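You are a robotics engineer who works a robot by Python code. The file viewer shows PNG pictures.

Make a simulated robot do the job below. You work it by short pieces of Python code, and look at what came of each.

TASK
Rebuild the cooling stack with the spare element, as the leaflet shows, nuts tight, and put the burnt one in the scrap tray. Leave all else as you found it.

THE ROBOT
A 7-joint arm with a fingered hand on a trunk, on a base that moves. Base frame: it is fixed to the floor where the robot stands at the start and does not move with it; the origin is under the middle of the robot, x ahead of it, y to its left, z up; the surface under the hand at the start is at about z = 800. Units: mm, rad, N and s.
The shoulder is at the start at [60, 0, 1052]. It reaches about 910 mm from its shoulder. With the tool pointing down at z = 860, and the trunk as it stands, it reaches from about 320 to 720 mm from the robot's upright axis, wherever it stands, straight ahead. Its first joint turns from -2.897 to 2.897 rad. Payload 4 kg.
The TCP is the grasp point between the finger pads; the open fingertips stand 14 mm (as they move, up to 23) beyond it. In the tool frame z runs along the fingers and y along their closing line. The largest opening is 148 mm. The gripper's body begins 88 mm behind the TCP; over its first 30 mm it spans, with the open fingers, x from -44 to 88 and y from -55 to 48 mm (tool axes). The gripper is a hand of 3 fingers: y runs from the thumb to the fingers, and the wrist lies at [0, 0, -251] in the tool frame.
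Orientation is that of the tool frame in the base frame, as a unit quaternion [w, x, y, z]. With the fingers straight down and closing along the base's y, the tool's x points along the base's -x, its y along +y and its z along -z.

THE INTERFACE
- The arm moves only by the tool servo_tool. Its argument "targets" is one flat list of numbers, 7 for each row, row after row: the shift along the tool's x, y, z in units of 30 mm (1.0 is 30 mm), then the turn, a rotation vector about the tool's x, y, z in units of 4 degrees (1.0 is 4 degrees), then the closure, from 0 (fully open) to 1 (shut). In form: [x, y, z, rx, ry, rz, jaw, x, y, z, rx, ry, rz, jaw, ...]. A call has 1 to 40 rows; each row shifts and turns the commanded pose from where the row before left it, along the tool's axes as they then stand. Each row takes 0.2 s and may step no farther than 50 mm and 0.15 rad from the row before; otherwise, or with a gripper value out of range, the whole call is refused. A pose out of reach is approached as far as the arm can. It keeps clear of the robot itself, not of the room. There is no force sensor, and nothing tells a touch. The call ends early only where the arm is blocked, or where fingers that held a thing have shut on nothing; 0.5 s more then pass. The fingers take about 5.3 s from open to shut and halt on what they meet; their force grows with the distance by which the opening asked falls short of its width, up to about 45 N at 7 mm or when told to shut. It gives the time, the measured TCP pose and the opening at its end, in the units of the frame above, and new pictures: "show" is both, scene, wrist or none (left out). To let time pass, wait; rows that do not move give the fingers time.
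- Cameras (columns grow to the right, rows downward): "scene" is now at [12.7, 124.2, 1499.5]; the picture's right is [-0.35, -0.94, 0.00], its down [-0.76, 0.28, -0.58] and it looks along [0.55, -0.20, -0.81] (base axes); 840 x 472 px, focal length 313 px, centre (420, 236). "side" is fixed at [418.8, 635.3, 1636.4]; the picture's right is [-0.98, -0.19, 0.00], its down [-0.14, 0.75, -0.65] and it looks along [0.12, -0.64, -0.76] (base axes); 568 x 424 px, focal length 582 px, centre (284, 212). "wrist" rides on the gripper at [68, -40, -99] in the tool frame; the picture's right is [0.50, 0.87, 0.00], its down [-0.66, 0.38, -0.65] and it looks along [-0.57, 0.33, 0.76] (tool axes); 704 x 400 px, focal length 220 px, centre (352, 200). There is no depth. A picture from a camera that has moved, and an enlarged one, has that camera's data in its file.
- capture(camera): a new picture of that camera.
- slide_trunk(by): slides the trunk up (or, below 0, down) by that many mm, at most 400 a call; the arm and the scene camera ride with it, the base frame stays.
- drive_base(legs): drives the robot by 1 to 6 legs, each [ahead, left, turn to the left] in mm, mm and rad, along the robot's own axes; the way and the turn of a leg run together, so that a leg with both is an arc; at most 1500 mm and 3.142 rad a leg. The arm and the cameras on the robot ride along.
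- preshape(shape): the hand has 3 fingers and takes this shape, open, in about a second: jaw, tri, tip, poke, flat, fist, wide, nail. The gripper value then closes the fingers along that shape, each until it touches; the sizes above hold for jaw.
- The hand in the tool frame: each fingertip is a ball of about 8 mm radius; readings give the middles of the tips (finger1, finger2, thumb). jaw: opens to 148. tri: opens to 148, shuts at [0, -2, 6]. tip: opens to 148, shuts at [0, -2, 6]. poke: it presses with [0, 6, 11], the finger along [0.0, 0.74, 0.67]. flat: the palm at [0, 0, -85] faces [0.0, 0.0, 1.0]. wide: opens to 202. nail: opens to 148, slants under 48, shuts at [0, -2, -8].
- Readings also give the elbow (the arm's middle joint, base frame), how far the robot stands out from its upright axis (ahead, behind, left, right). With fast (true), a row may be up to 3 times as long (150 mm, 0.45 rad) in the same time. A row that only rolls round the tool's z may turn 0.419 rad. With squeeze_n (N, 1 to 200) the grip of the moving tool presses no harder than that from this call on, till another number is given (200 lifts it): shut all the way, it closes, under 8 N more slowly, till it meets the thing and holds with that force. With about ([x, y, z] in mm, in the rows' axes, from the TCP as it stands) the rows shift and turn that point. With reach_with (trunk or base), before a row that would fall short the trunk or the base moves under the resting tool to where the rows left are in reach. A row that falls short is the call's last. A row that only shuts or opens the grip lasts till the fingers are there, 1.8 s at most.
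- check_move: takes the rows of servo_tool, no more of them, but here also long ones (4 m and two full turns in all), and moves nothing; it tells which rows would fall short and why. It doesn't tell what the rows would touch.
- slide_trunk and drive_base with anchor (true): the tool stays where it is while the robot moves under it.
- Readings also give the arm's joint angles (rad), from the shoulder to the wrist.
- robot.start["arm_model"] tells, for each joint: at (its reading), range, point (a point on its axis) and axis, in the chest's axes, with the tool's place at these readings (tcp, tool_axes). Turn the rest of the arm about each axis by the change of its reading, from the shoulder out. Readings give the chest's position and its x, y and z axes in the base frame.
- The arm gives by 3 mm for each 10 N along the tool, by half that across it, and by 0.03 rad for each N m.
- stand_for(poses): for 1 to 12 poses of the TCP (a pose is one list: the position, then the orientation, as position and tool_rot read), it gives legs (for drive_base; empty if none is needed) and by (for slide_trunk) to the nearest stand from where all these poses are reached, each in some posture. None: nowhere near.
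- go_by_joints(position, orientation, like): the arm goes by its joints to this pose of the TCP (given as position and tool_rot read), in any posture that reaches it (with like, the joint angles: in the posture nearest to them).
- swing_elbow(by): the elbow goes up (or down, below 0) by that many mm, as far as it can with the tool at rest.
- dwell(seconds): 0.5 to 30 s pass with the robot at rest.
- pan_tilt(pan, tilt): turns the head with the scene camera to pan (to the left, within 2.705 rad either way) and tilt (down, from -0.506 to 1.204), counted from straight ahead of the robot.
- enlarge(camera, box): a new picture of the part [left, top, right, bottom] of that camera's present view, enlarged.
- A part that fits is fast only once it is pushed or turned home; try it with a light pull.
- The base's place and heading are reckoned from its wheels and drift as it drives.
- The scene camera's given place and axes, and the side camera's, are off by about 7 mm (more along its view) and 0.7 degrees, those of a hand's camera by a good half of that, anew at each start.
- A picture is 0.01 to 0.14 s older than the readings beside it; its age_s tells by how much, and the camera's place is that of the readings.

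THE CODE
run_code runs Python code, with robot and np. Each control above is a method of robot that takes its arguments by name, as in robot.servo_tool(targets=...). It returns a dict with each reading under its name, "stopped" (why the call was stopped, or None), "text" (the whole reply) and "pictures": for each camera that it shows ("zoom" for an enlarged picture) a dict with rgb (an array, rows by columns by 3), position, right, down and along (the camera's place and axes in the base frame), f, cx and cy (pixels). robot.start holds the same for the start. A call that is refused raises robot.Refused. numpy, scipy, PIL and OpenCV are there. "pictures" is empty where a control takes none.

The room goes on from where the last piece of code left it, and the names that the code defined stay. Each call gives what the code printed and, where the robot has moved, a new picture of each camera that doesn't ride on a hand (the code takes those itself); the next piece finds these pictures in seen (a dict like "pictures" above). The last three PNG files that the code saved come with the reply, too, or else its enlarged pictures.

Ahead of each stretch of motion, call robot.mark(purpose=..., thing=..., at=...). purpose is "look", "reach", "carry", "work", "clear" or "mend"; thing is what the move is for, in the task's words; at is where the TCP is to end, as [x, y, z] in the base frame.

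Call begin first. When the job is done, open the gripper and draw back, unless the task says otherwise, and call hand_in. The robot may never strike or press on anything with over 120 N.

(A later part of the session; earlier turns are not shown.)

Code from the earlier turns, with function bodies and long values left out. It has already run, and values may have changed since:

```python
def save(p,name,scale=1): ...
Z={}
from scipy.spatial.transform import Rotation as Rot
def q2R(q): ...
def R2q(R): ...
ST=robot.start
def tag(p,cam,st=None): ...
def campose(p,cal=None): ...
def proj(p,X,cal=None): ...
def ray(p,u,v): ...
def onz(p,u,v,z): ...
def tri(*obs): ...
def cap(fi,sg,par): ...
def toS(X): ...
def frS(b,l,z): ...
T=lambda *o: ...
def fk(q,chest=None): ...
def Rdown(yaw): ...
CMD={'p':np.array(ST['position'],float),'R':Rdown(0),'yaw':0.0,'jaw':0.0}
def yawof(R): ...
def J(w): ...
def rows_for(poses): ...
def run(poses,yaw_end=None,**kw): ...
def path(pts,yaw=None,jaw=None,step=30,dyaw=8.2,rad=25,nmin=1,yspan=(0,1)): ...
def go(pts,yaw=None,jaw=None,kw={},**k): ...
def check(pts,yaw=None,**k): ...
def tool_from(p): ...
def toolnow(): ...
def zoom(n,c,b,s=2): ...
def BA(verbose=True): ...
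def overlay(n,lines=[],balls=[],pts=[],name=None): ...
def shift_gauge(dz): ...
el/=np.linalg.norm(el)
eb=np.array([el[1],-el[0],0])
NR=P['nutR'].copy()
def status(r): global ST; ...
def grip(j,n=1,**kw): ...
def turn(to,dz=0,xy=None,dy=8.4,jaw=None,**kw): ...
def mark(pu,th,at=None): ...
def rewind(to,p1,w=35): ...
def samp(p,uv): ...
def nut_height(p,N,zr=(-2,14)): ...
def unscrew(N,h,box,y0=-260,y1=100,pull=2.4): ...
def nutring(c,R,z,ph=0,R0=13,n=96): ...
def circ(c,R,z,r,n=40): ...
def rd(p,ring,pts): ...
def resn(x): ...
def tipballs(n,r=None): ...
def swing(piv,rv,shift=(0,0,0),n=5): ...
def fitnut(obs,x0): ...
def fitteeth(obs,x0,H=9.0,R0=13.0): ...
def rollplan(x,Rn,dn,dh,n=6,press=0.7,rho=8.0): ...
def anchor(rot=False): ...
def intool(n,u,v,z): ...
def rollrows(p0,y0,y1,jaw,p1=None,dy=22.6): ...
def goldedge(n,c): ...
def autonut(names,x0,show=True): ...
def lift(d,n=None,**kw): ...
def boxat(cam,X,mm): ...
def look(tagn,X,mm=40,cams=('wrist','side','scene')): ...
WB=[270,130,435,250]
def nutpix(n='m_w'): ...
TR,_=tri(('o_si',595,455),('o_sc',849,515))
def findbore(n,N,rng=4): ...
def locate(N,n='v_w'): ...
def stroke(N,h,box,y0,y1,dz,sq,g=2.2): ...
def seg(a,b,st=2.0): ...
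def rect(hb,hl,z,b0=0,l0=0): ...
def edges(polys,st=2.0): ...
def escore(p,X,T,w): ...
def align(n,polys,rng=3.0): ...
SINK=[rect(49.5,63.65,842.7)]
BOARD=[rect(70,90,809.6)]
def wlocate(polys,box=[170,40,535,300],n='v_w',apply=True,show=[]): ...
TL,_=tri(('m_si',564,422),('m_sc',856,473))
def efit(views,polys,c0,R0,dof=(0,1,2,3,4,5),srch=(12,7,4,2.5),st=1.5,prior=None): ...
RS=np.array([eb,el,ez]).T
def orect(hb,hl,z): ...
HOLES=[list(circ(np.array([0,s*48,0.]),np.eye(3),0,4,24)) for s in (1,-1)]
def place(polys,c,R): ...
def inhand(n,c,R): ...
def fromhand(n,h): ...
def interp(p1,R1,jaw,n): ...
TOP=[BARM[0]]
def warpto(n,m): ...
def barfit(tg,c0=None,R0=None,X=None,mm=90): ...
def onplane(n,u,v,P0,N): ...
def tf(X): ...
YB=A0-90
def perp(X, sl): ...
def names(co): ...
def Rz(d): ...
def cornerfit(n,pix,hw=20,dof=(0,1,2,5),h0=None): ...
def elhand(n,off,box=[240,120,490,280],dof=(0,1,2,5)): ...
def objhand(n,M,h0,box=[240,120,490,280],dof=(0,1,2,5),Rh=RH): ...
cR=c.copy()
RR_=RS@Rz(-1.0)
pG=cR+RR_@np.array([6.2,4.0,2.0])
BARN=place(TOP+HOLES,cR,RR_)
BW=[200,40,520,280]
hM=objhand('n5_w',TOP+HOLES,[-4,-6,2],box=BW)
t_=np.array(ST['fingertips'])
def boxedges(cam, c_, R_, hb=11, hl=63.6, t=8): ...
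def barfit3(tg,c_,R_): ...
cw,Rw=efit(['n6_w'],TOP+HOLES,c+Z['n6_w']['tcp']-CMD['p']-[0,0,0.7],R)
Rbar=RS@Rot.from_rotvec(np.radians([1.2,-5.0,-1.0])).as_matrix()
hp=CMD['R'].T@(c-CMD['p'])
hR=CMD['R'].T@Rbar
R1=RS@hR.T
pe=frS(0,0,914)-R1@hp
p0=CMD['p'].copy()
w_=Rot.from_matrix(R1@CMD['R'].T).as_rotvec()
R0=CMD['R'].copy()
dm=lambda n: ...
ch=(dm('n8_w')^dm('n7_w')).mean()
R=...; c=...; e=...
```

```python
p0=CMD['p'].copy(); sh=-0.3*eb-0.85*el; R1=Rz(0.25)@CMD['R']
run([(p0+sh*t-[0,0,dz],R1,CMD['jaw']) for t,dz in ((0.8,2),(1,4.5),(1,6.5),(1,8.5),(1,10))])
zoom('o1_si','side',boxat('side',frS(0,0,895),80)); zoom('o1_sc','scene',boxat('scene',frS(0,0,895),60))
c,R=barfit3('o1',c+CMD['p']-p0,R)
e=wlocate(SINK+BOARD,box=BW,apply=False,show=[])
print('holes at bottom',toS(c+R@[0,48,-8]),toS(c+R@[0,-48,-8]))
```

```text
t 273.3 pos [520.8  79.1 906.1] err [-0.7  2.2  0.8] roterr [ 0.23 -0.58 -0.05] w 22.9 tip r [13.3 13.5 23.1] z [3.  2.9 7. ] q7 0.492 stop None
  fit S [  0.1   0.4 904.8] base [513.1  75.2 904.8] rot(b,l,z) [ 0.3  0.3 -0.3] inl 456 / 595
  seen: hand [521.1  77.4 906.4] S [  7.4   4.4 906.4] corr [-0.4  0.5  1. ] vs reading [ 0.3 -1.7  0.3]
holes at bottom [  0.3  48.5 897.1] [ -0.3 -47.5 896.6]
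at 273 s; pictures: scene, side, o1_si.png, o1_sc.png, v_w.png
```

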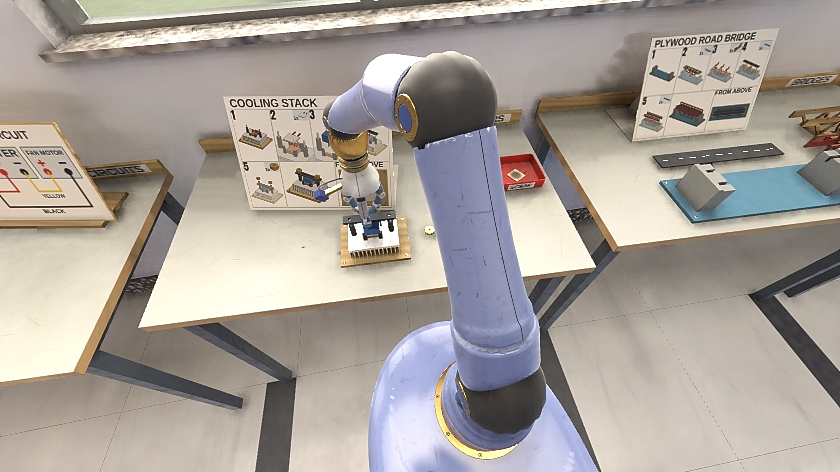

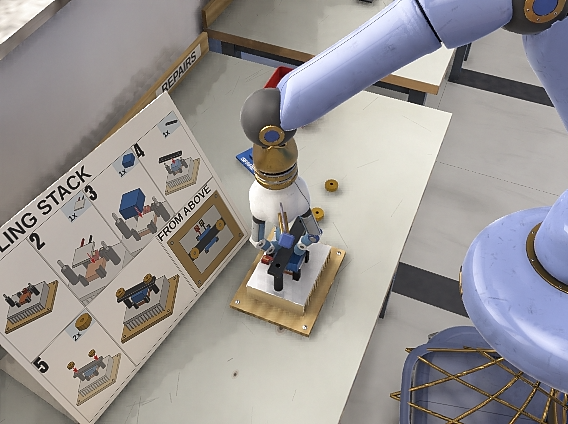

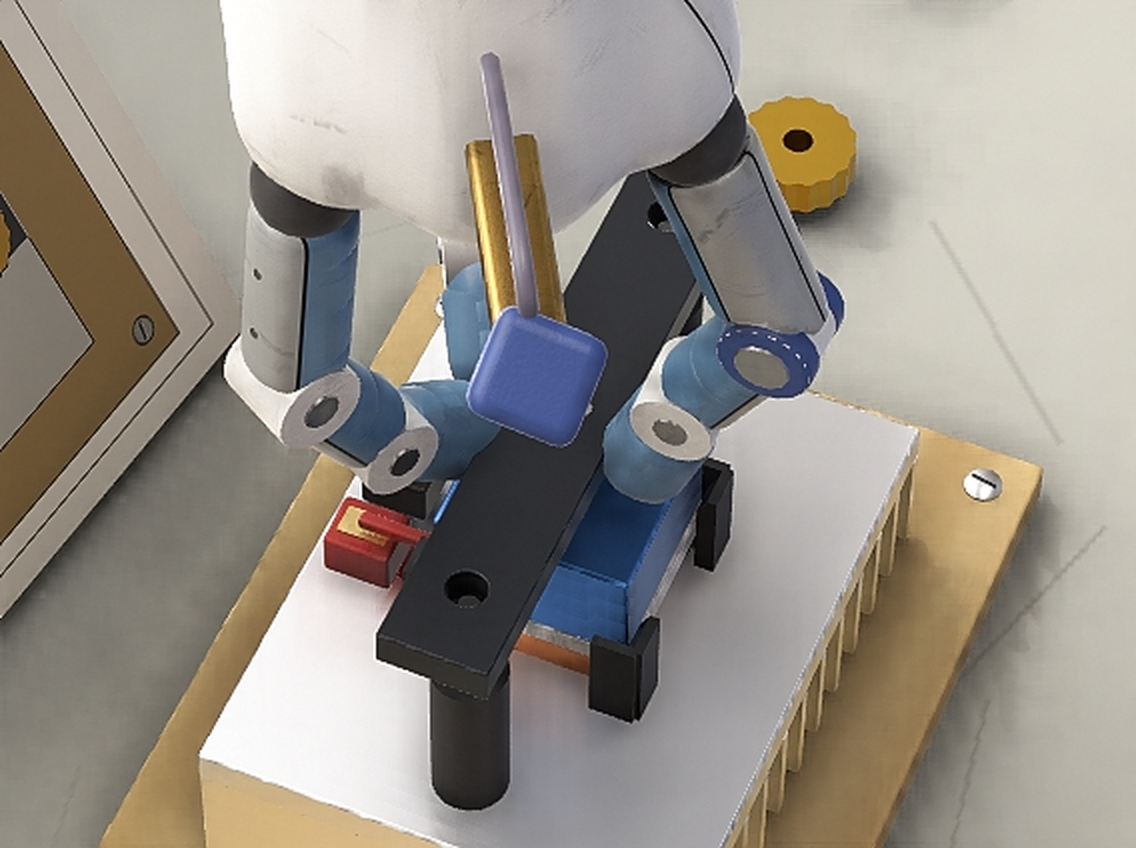

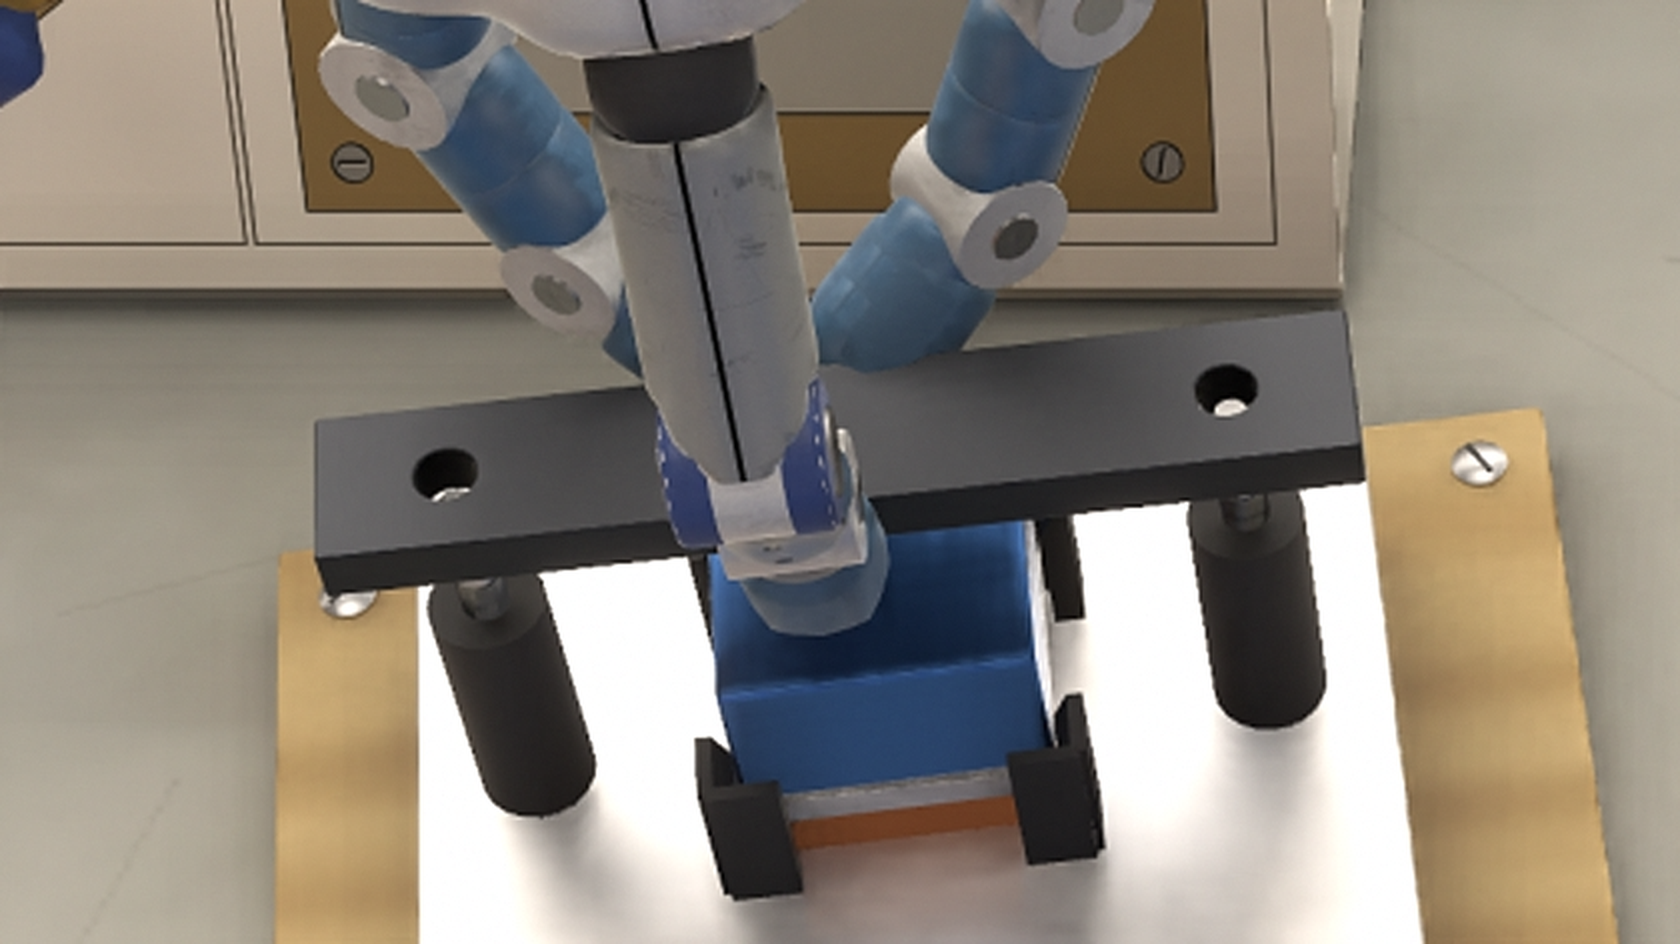

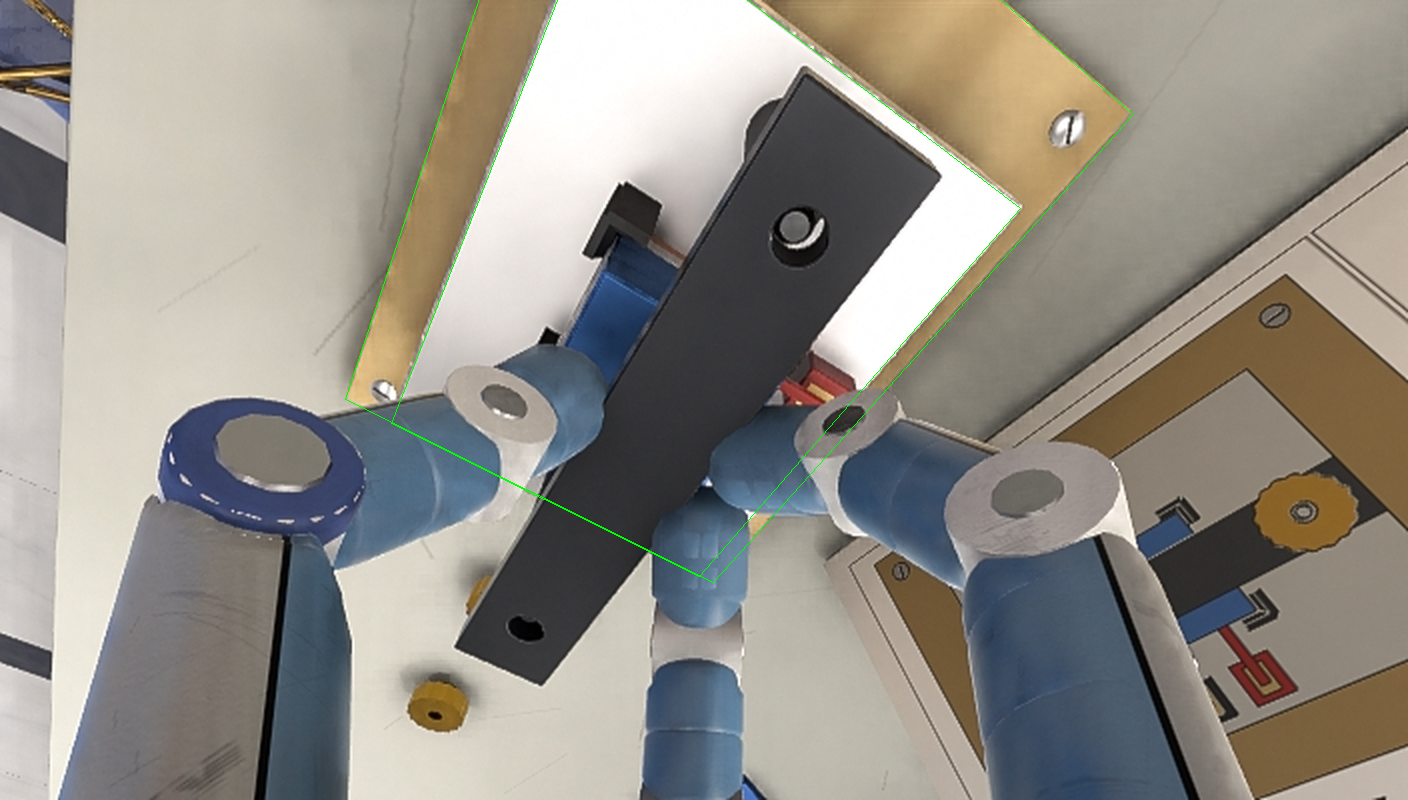

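```python
p0=CMD['p'].copy(); sh=-0.2*el
run([(p0+sh-[0,0,dz],CMD['R'],CMD['jaw']) for dz in (2.5,6,9.5,12,13.3)])
zoom('o2_si','side',boxat('side',frS(0,0,890),80)); zoom('o2_sc','scene',boxat('scene',frS(0,0,890),60))
c,R=barfit3('o2',c+CMD['p']-p0,R)
if c[2]<893:
    p0=CMD['p'].copy(); mark('clear','clamp bar',p0+[0,0,35])
    run([(p0+[0,0,dz],CMD['R'],J(42)) for dz in (0.2,0.8,1.8,3,3)])
    zoom('o3_si','side',boxat('side',frS(0,0,890),80)); zoom('o3_sc','scene',boxat('scene',frS(0,0,890),60))
    c,R=barfit3('o3',np.r_[c[:2],887.7],RS)
    e=wlocate(SINK+BOARD,box=BW,apply=False,show=[])
```

```text
t 274.6 pos [520.8  77.8 893.8] err [-0.6  1.1  1.8] roterr [-0.16 -0.05 -0.04] w 22.9 tip r [13.3 13.5 23.1] z [3.  2.9 7. ] q7 0.515 stop None
  fit S [ -0.3   0.1 892.1] base [512.7  74.9 892.1] rot(b,l,z) [-0.2  0.9 -0.4] inl 414 / 551
t 276.5 pos [520.4  77.2 895.8] err [-1.   0.5  0.8] roterr [-0.13  0.04  0.  ] w 41.1 tip r [28.3 31.1 28.8] z [6.2 6.6 6.8] q7 0.515 stop None
  fit S [ -0.5  -0.3 887.9] base [512.4  74.6 887.9] rot(b,l,z) [ 0.   1.6 -0.4] inl 498 / 618
  seen: hand [520.6  77.  896.1] S [  7.    3.8 896.1] corr [-0.8  0.3  1. ] vs reading [ 0.2 -0.2  0.3]
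at 277 s; pictures: scene, side, o3_si.png, o3_sc.png, v_w.png
```

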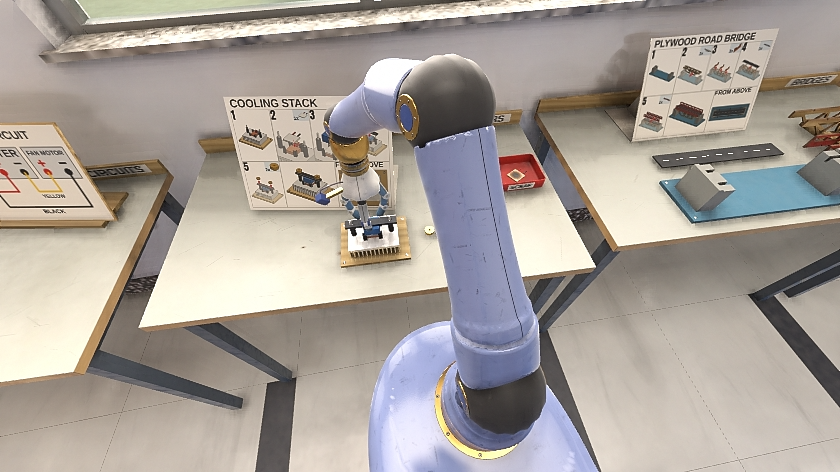

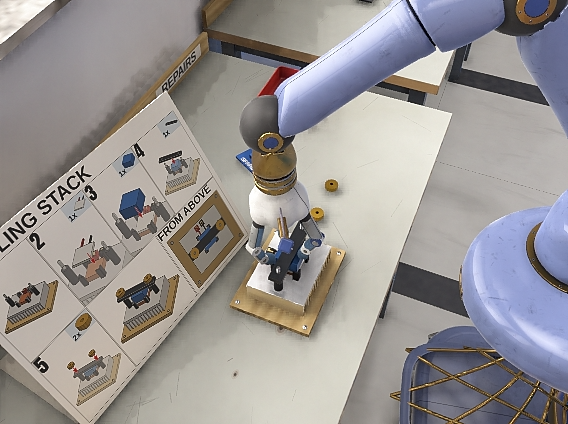

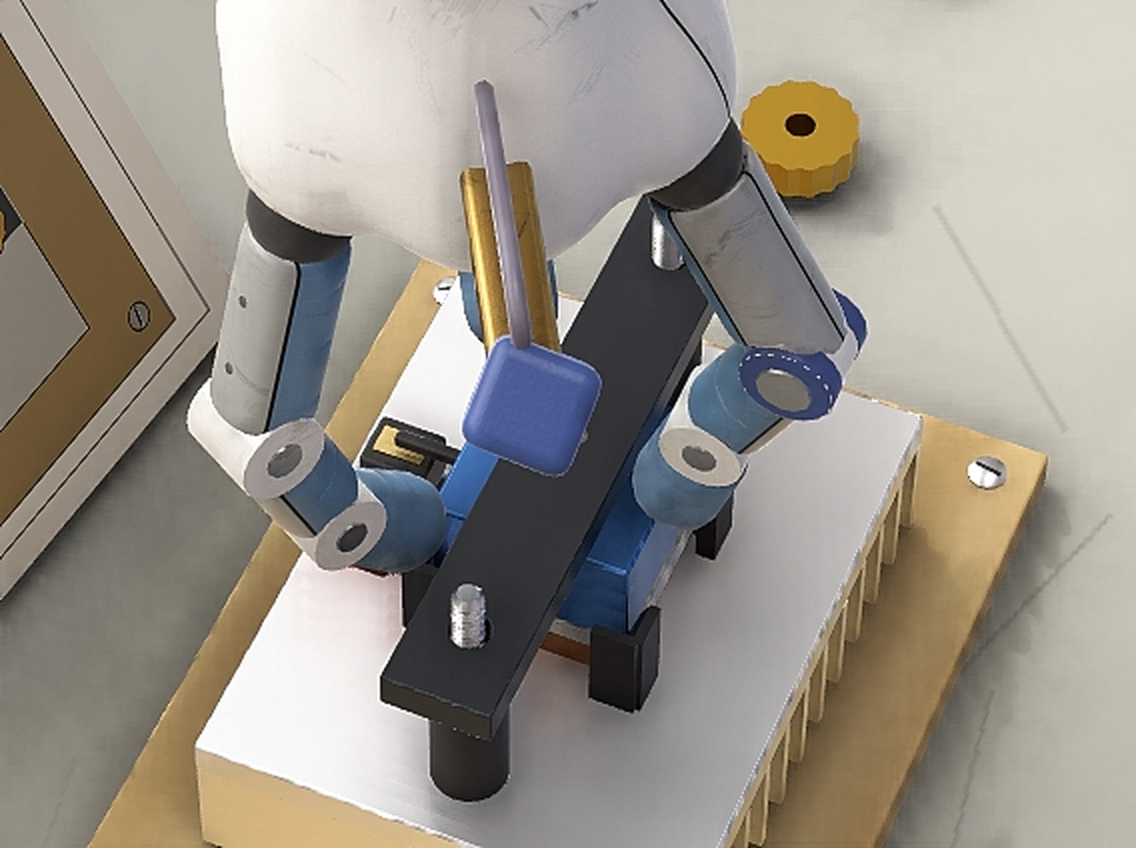

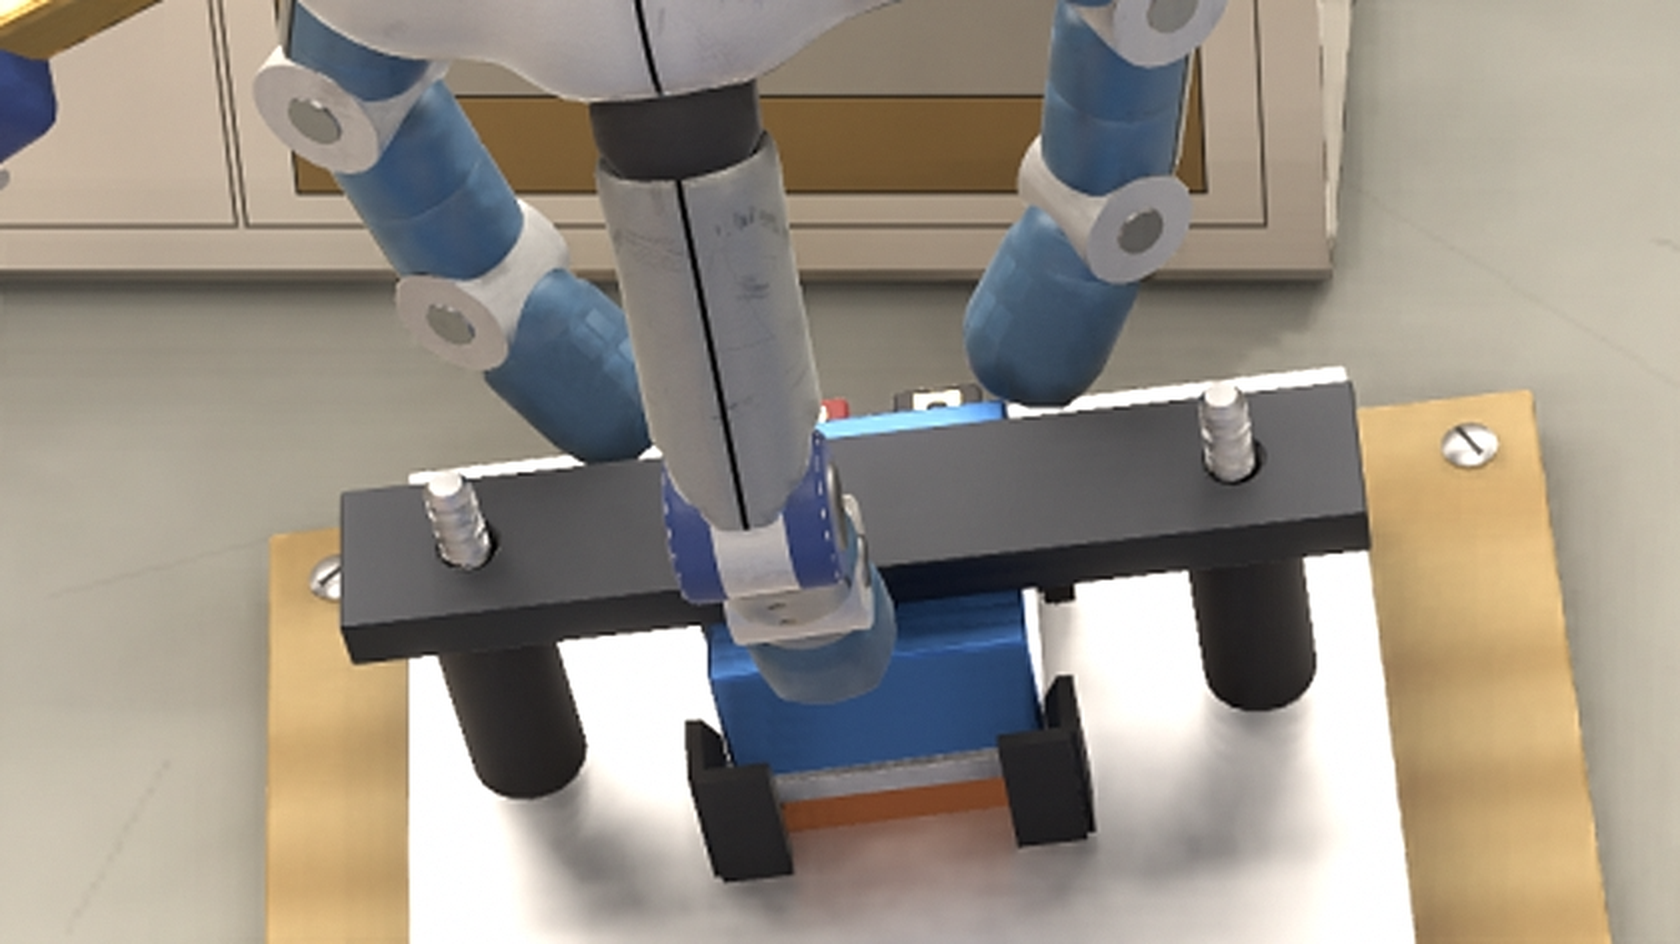

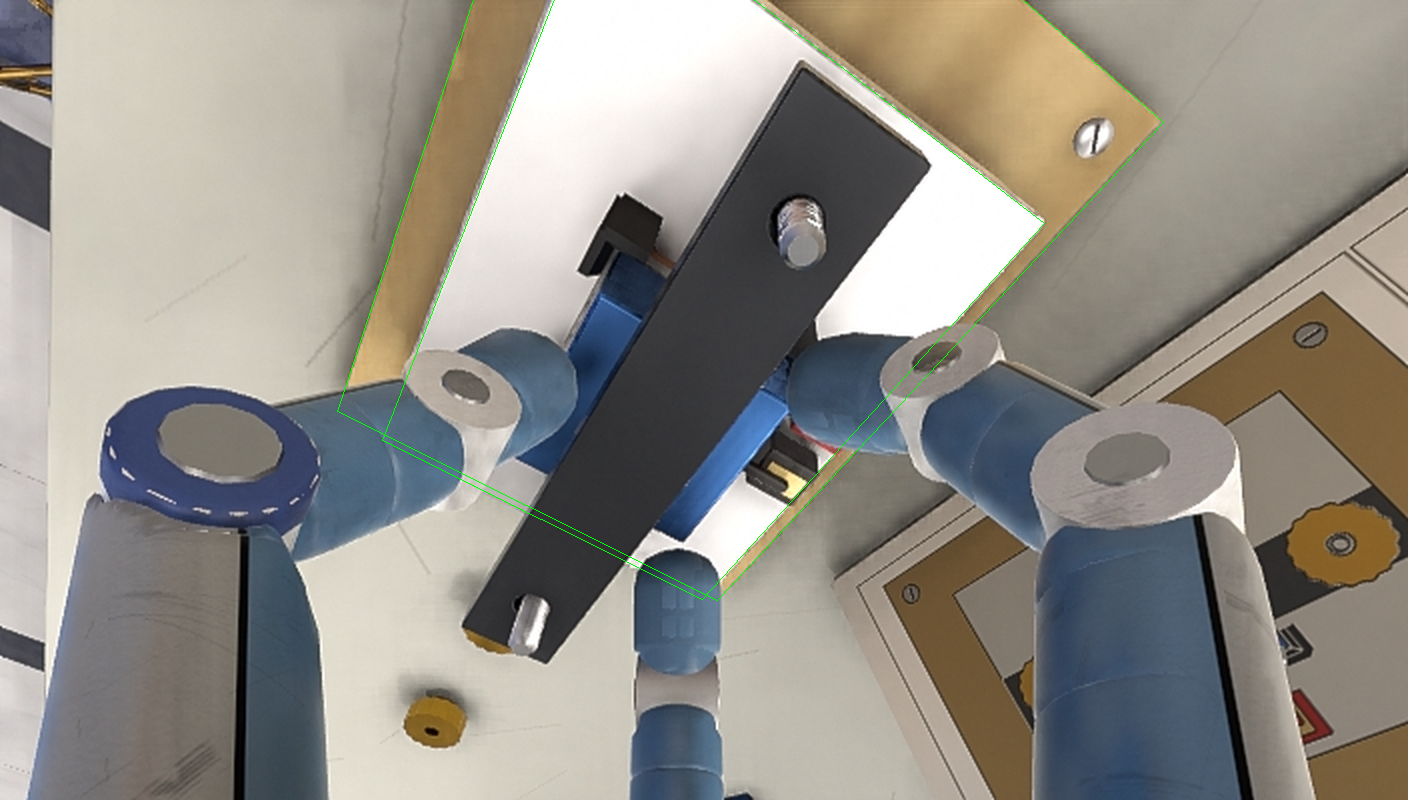

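```python
TR=np.array(TR,float); TL=np.array(TL,float)
look('u0',TR,25,cams=('side','scene'))
xR,_=autonut(['u0_si','u0_sc'],np.r_[TR,0,0],show=False); TRn=xR[:3].copy()
pG=TRn+[0,0,2.2]; mark('reach','right nut',pG)
p0=CMD['p'].copy(); R0=CMD['R'].copy(); CMD['yaw']=YB
ps,y=path([np.r_[p0[:2],932],np.r_[pG[:2],932],pG+[0,0,22]],0,J(38),step=30,rad=30,yspan=(0.12,1))
T0=Rot.from_matrix(R0@Rdown(YB).T).as_rotvec()
ps=[(q_[0],Rot.from_rotvec(T0*max(0,1-(i+1)/3)).as_matrix()@q_[1],q_[2]) for i,q_ in enumerate(ps)]
print([toS(q_[0]) for q_ in ps[:6]])
run(ps,y)
e=locate(TRn)
look('u1',TRn+[0,0,12],45,cams=('side','scene'))
```

```text
top [487.9 -73.  812.8] axis [-0.009  0.038  0.999] tilt 2.2 phase 19.0 foot [488.  -73.5 798.8] from tcp [ -32.5 -150.2  -83. ] inl 0.58
 tips in nut frame (r,z) [(175.6, 81.0), (124.1, 80.0), (152.8, 84.6)]
[array([  7.8,   3.7, 904.2]), array([  7.8,   3.5, 917. ]), array([  7.9,  -4.6, 929.9]), array([  7.9, -22.9, 932. ]), array([  7.9, -43.4, 932. ]), array([  7.9, -65.4, 932. ])]
t 280.0 pos [487.6 -71.7 838.8] err [-0.3  1.3  1.8] roterr [ 0.11 -0.6   0.22] w 38.8 tip r [26.7 27.  26.6] z [5.3 5.9 5.9] q7 -1.361 stop None
  seen: score 113 hand [487.  -72.6 837.4] corr [-0.9  0.4  0.4]
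at 280 s; pictures: scene, side, v_w.png, u1_si.png, u1_sc.png
```

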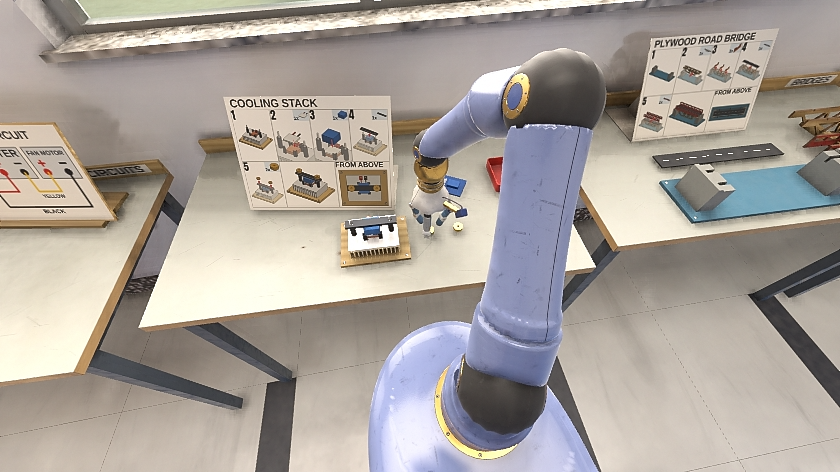

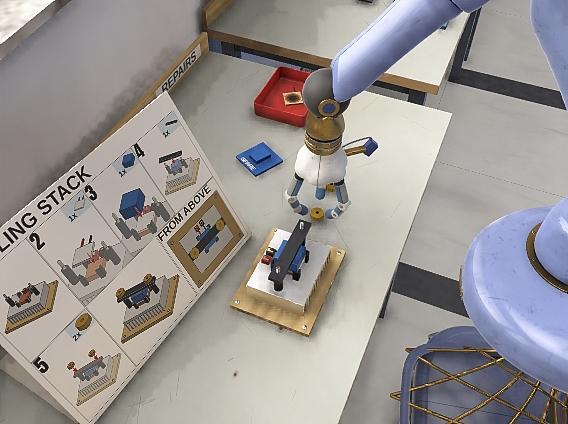

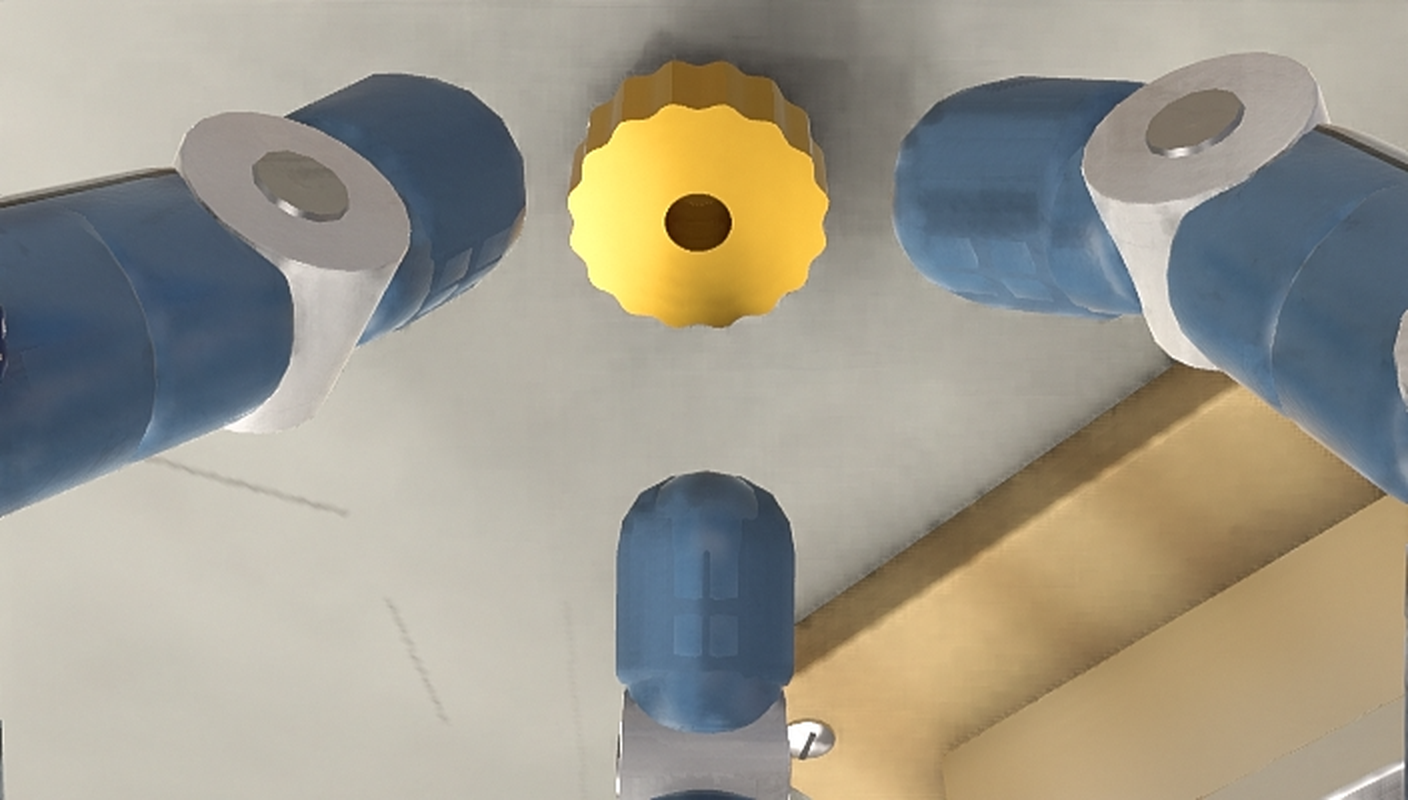

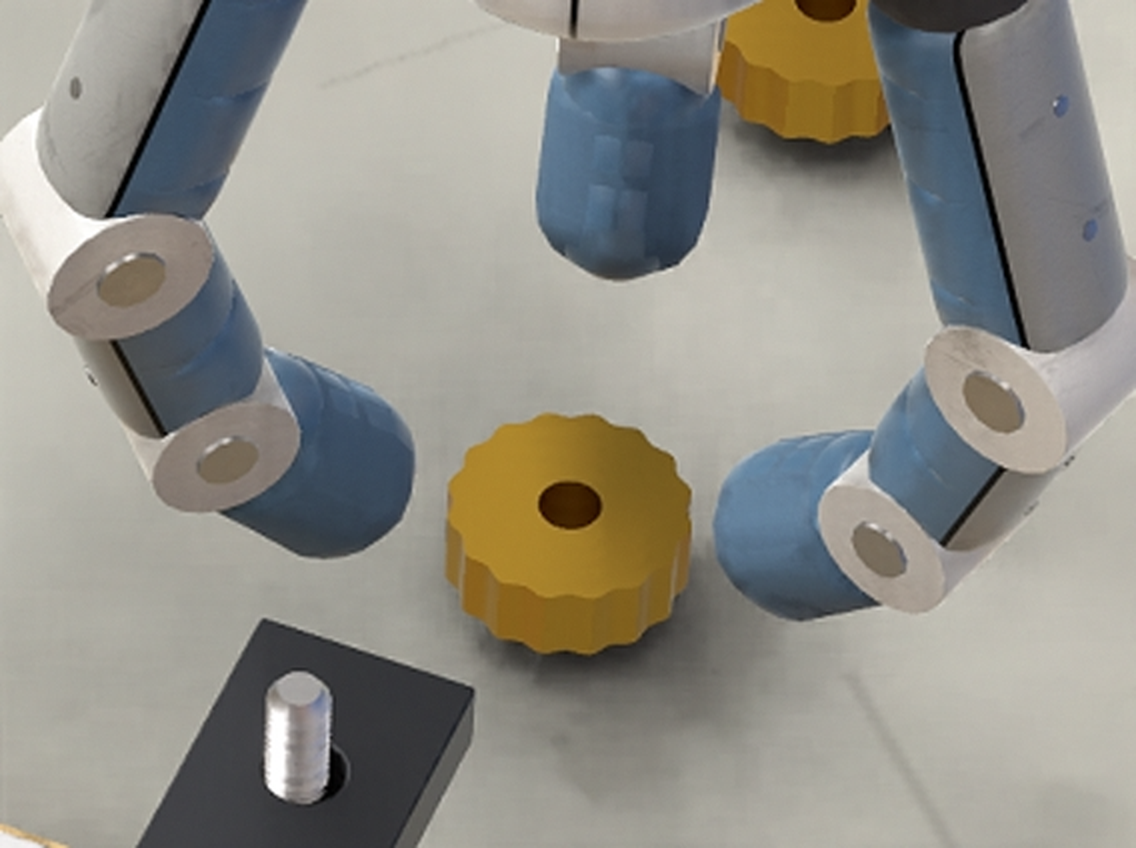

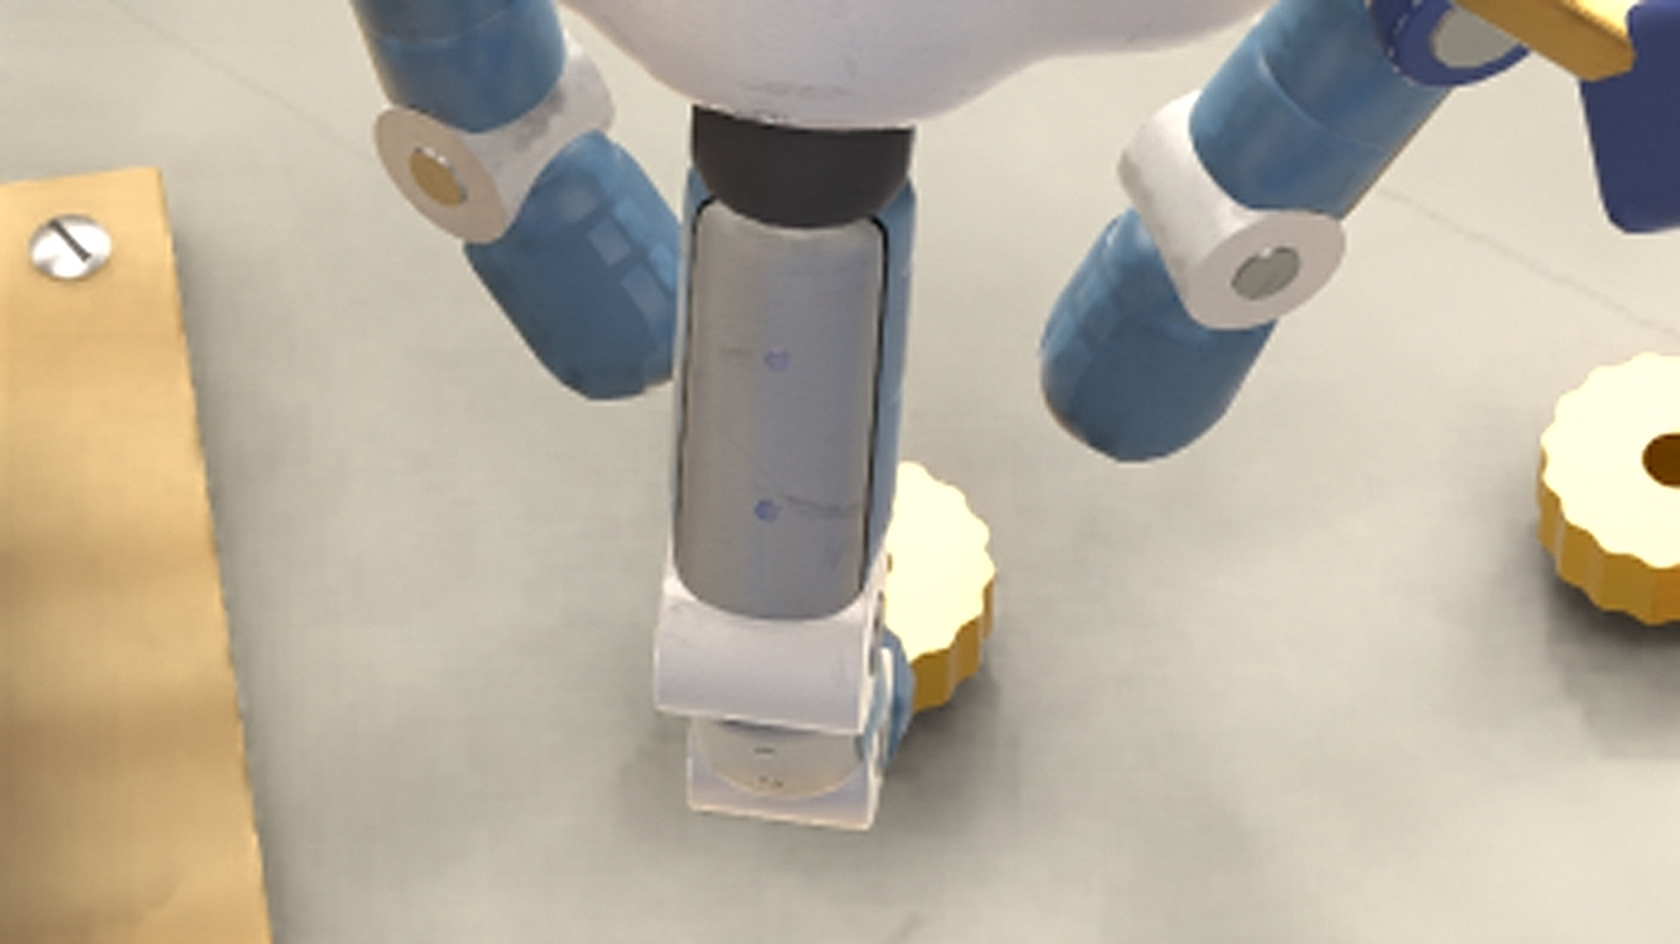

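```python
go([pG],step=9)
e=locate(TRn)
run([(pG,CMD['R'],J(38))] if np.linalg.norm(e)>1.2 else [(CMD['p'],CMD['R'],J(8))],squeeze_n=8)
if CMD['jaw']<0.9: grip(J(8),1)
print(ST['fingertips'])
zoom('m_w','wrist',WB); a0=nutpix(); print(a0)
mark('carry','right nut',NR+[0,0,6.3])
p1=CMD['p'].copy(); run([(p1+[0,0,z],CMD['R'],CMD['jaw']) for z in (1,3,6,10)])
look('u2',TRn+[0,0,12],45,cams=('side',))
zoom('m_w','wrist',WB); a1=nutpix(); print(a1)
xx,Rn=autonut(['m_w'],np.r_[Z['m_w']['tcp']-[0,0,2],0,0])
```

```text
t 281.0 pos [487.8 -73.9 816.1] err [-0.1 -0.9  1.1] roterr [ 0.2  -0.43  0.08] w 38.8 tip r [26.7 27.  26.6] z [5.3 5.9 5.9] q7 -1.335 stop None
  seen: score 128 hand [487.9 -73.8 815.4] corr [-0.  -0.8  0.4]
t 282.2 pos [487.8 -73.8 816.3] err [-0.1  0.   0.9] roterr [ 0.18 -0.48  0.07] w 23.4 tip r [18.1 17.3 17.7] z [4.7 5.  4.4] q7 -1.335 stop None
[[15.7, 9.0, 4.7], [-14.5, 9.5, 5.0], [-0.4, -17.7, 4.4]]
[717.  326.3 241.2]
t 283.4 pos [489.1 -73.4 824.5] err [ 1.2  0.3 -0.9] roterr [ 0.05 -0.54  0.09] w 23.4 tip r [18.1 17.3 17.7] z [4.7 5.  4.4] q7 -1.346 stop None
[718.9 325.6 237.4]
top [488.9 -73.6 822.6] axis [-0.048 -0.046  0.998] tilt 3.8 phase 20.1 foot [489.5 -72.9 808.7] from tcp [-0.2 -0.1 -1.9] inl 0.49
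 tips in nut frame (r,z) [(18.0, -2.6), (17.4, -4.1), (17.7, -1.8)]
at 283 s; pictures: scene, side, v_w.png, u2_si.png, m_w.png
```

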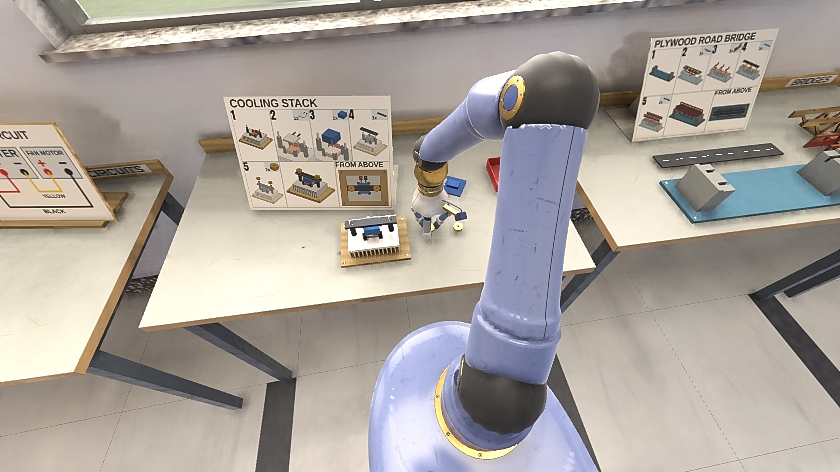

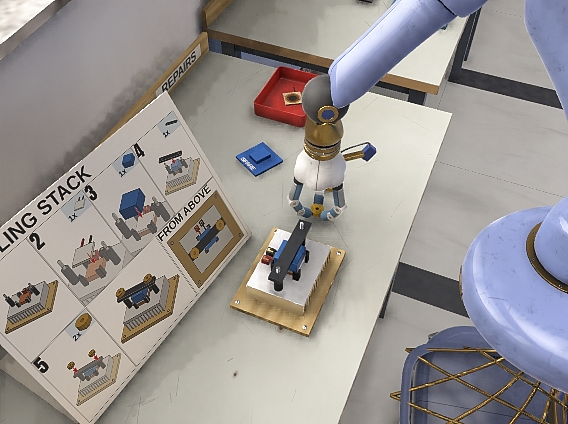

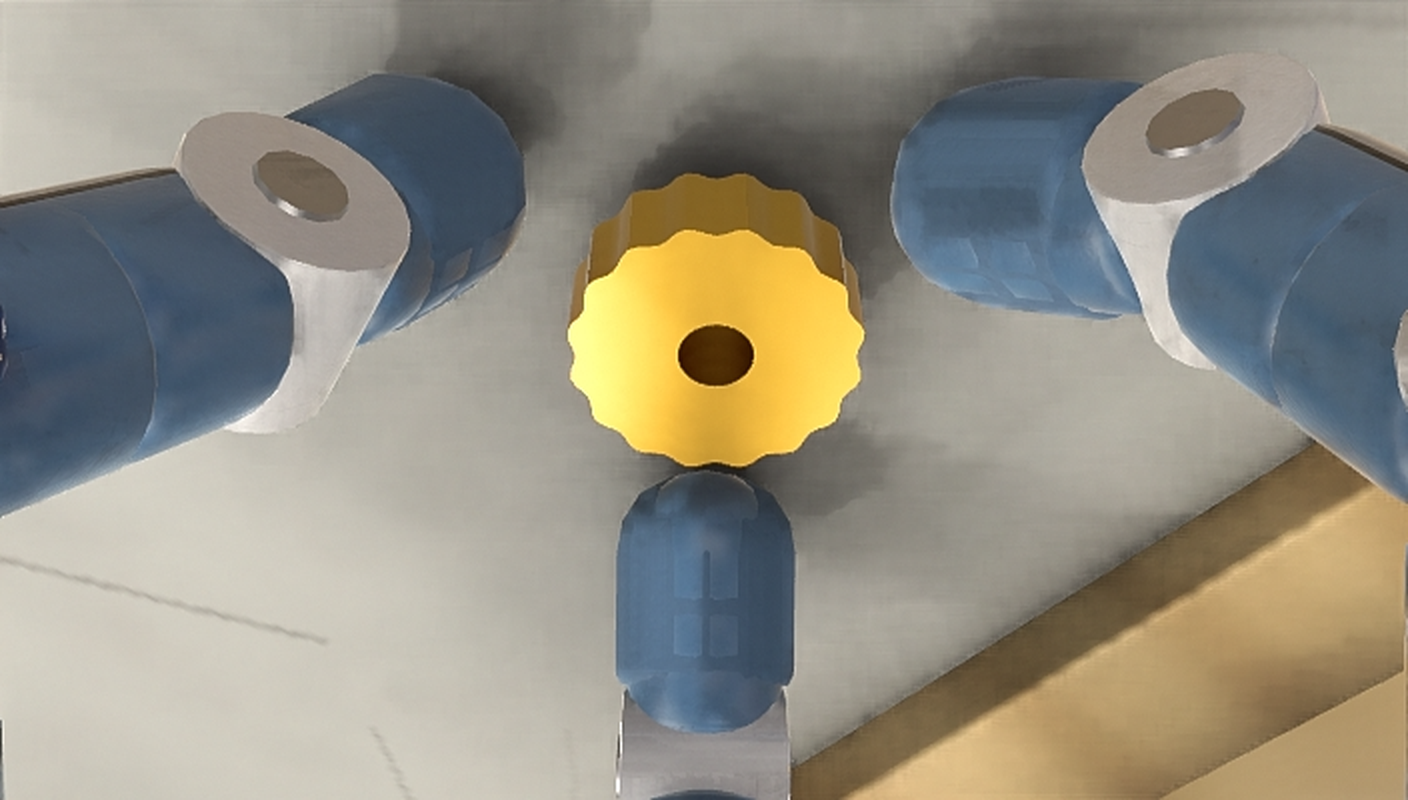

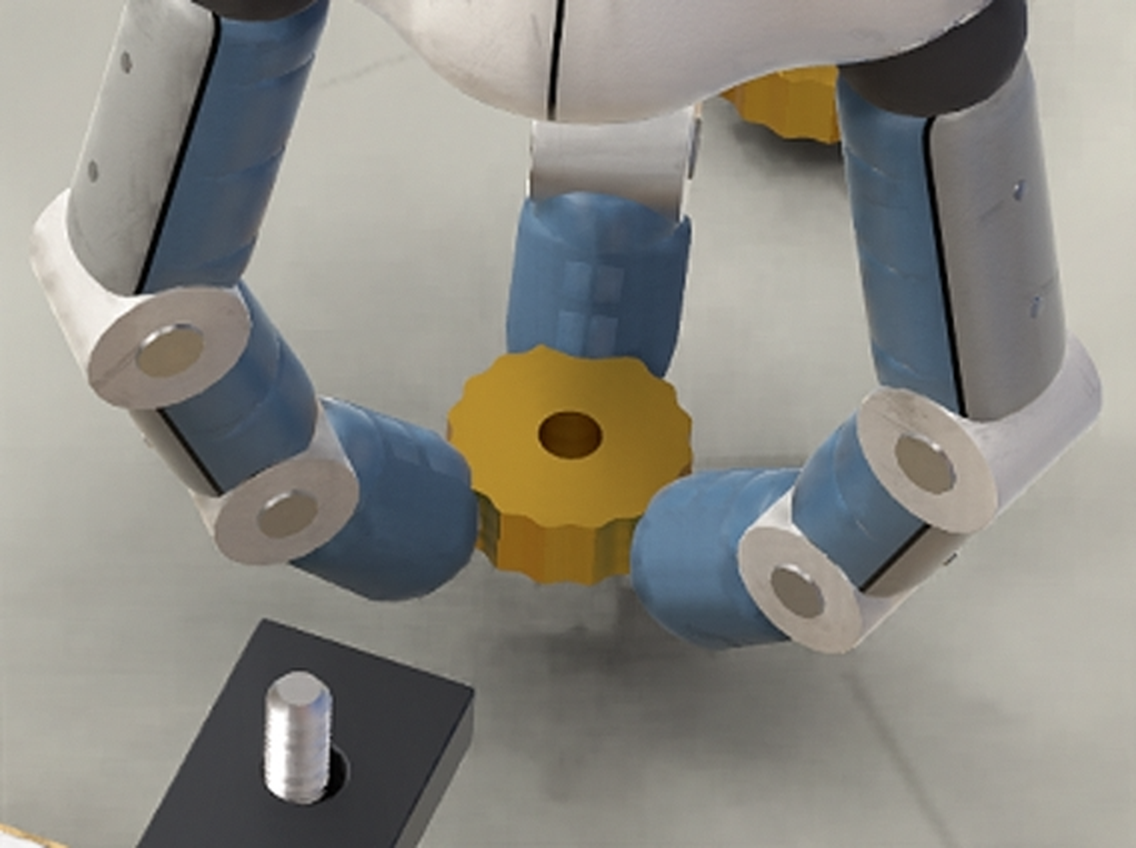

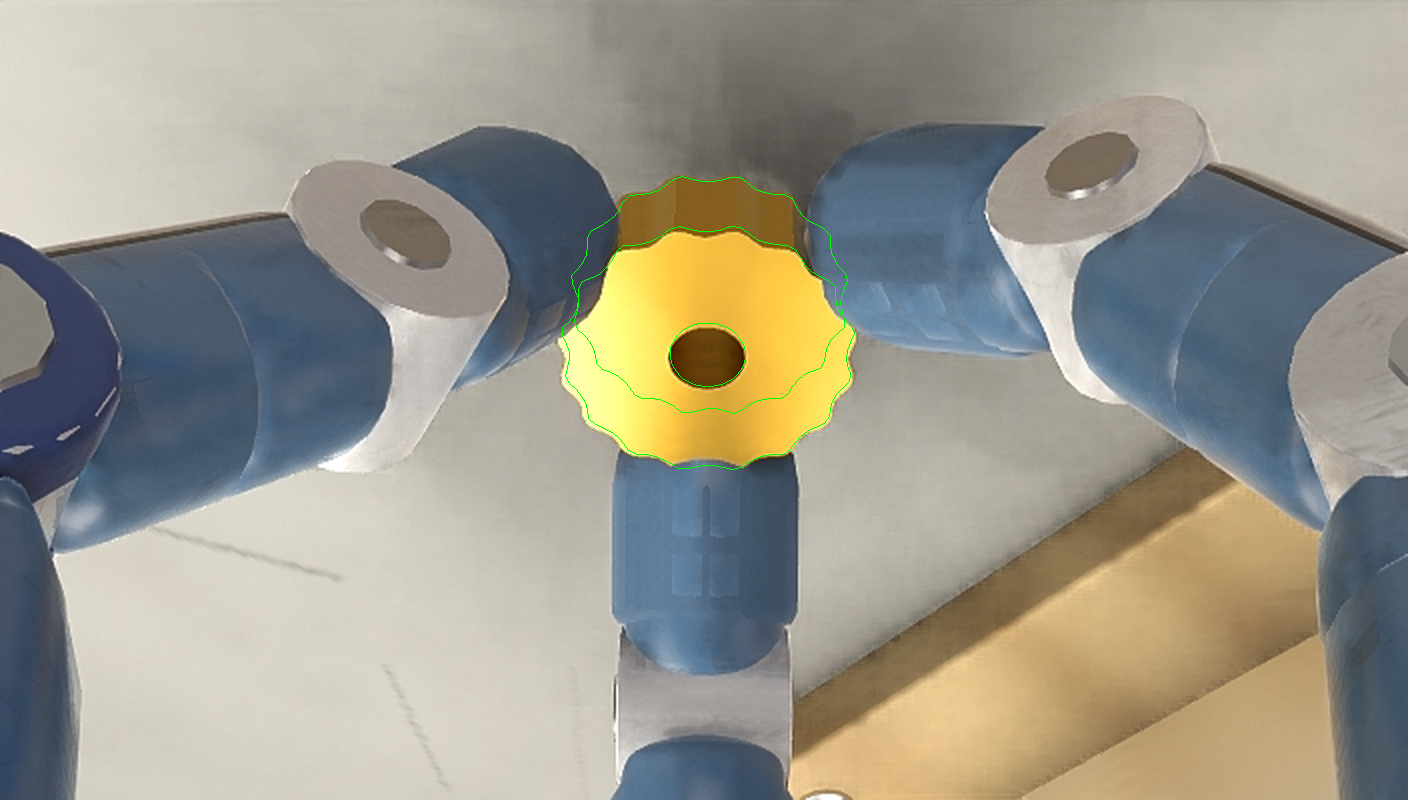

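```python
go([np.r_[p1[:2],936],np.r_[NR[:2],936],np.r_[NR[:2],920.5]],112,step=22,rad=24)
zoom('m_w','wrist',WB); print(nutpix())
look('u3',NR+[0,0,8],36,cams=('side','scene'))
BARN=place(TOP,c,RS@Rz(-0.4))
e=wlocate(SINK+BOARD+BARN,box=BW,apply=False)
print(nut_height('u3_si',NR,zr=(10,22)))
```

```text
t 286.6 pos [503.9  29.1 919.5] err [ 1.5  1.2 -1. ] roterr [ 0.2  -0.23  0.16] w 23.4 tip r [18.1 18.8 17.7] z [4.7 5.1 4.4] q7 -2.896 stop None
[707.2 327.7 246.6]
  seen: hand [503.4  29.7 920.2] S [  0.6 -46.1 920.2] corr [ 1.1  1.8 -0.3] vs reading [-0.4  0.6  0.7]
[-1  0  0]
at 287 s; pictures: scene, side, u3_si.png, u3_sc.png, v_w.png
```

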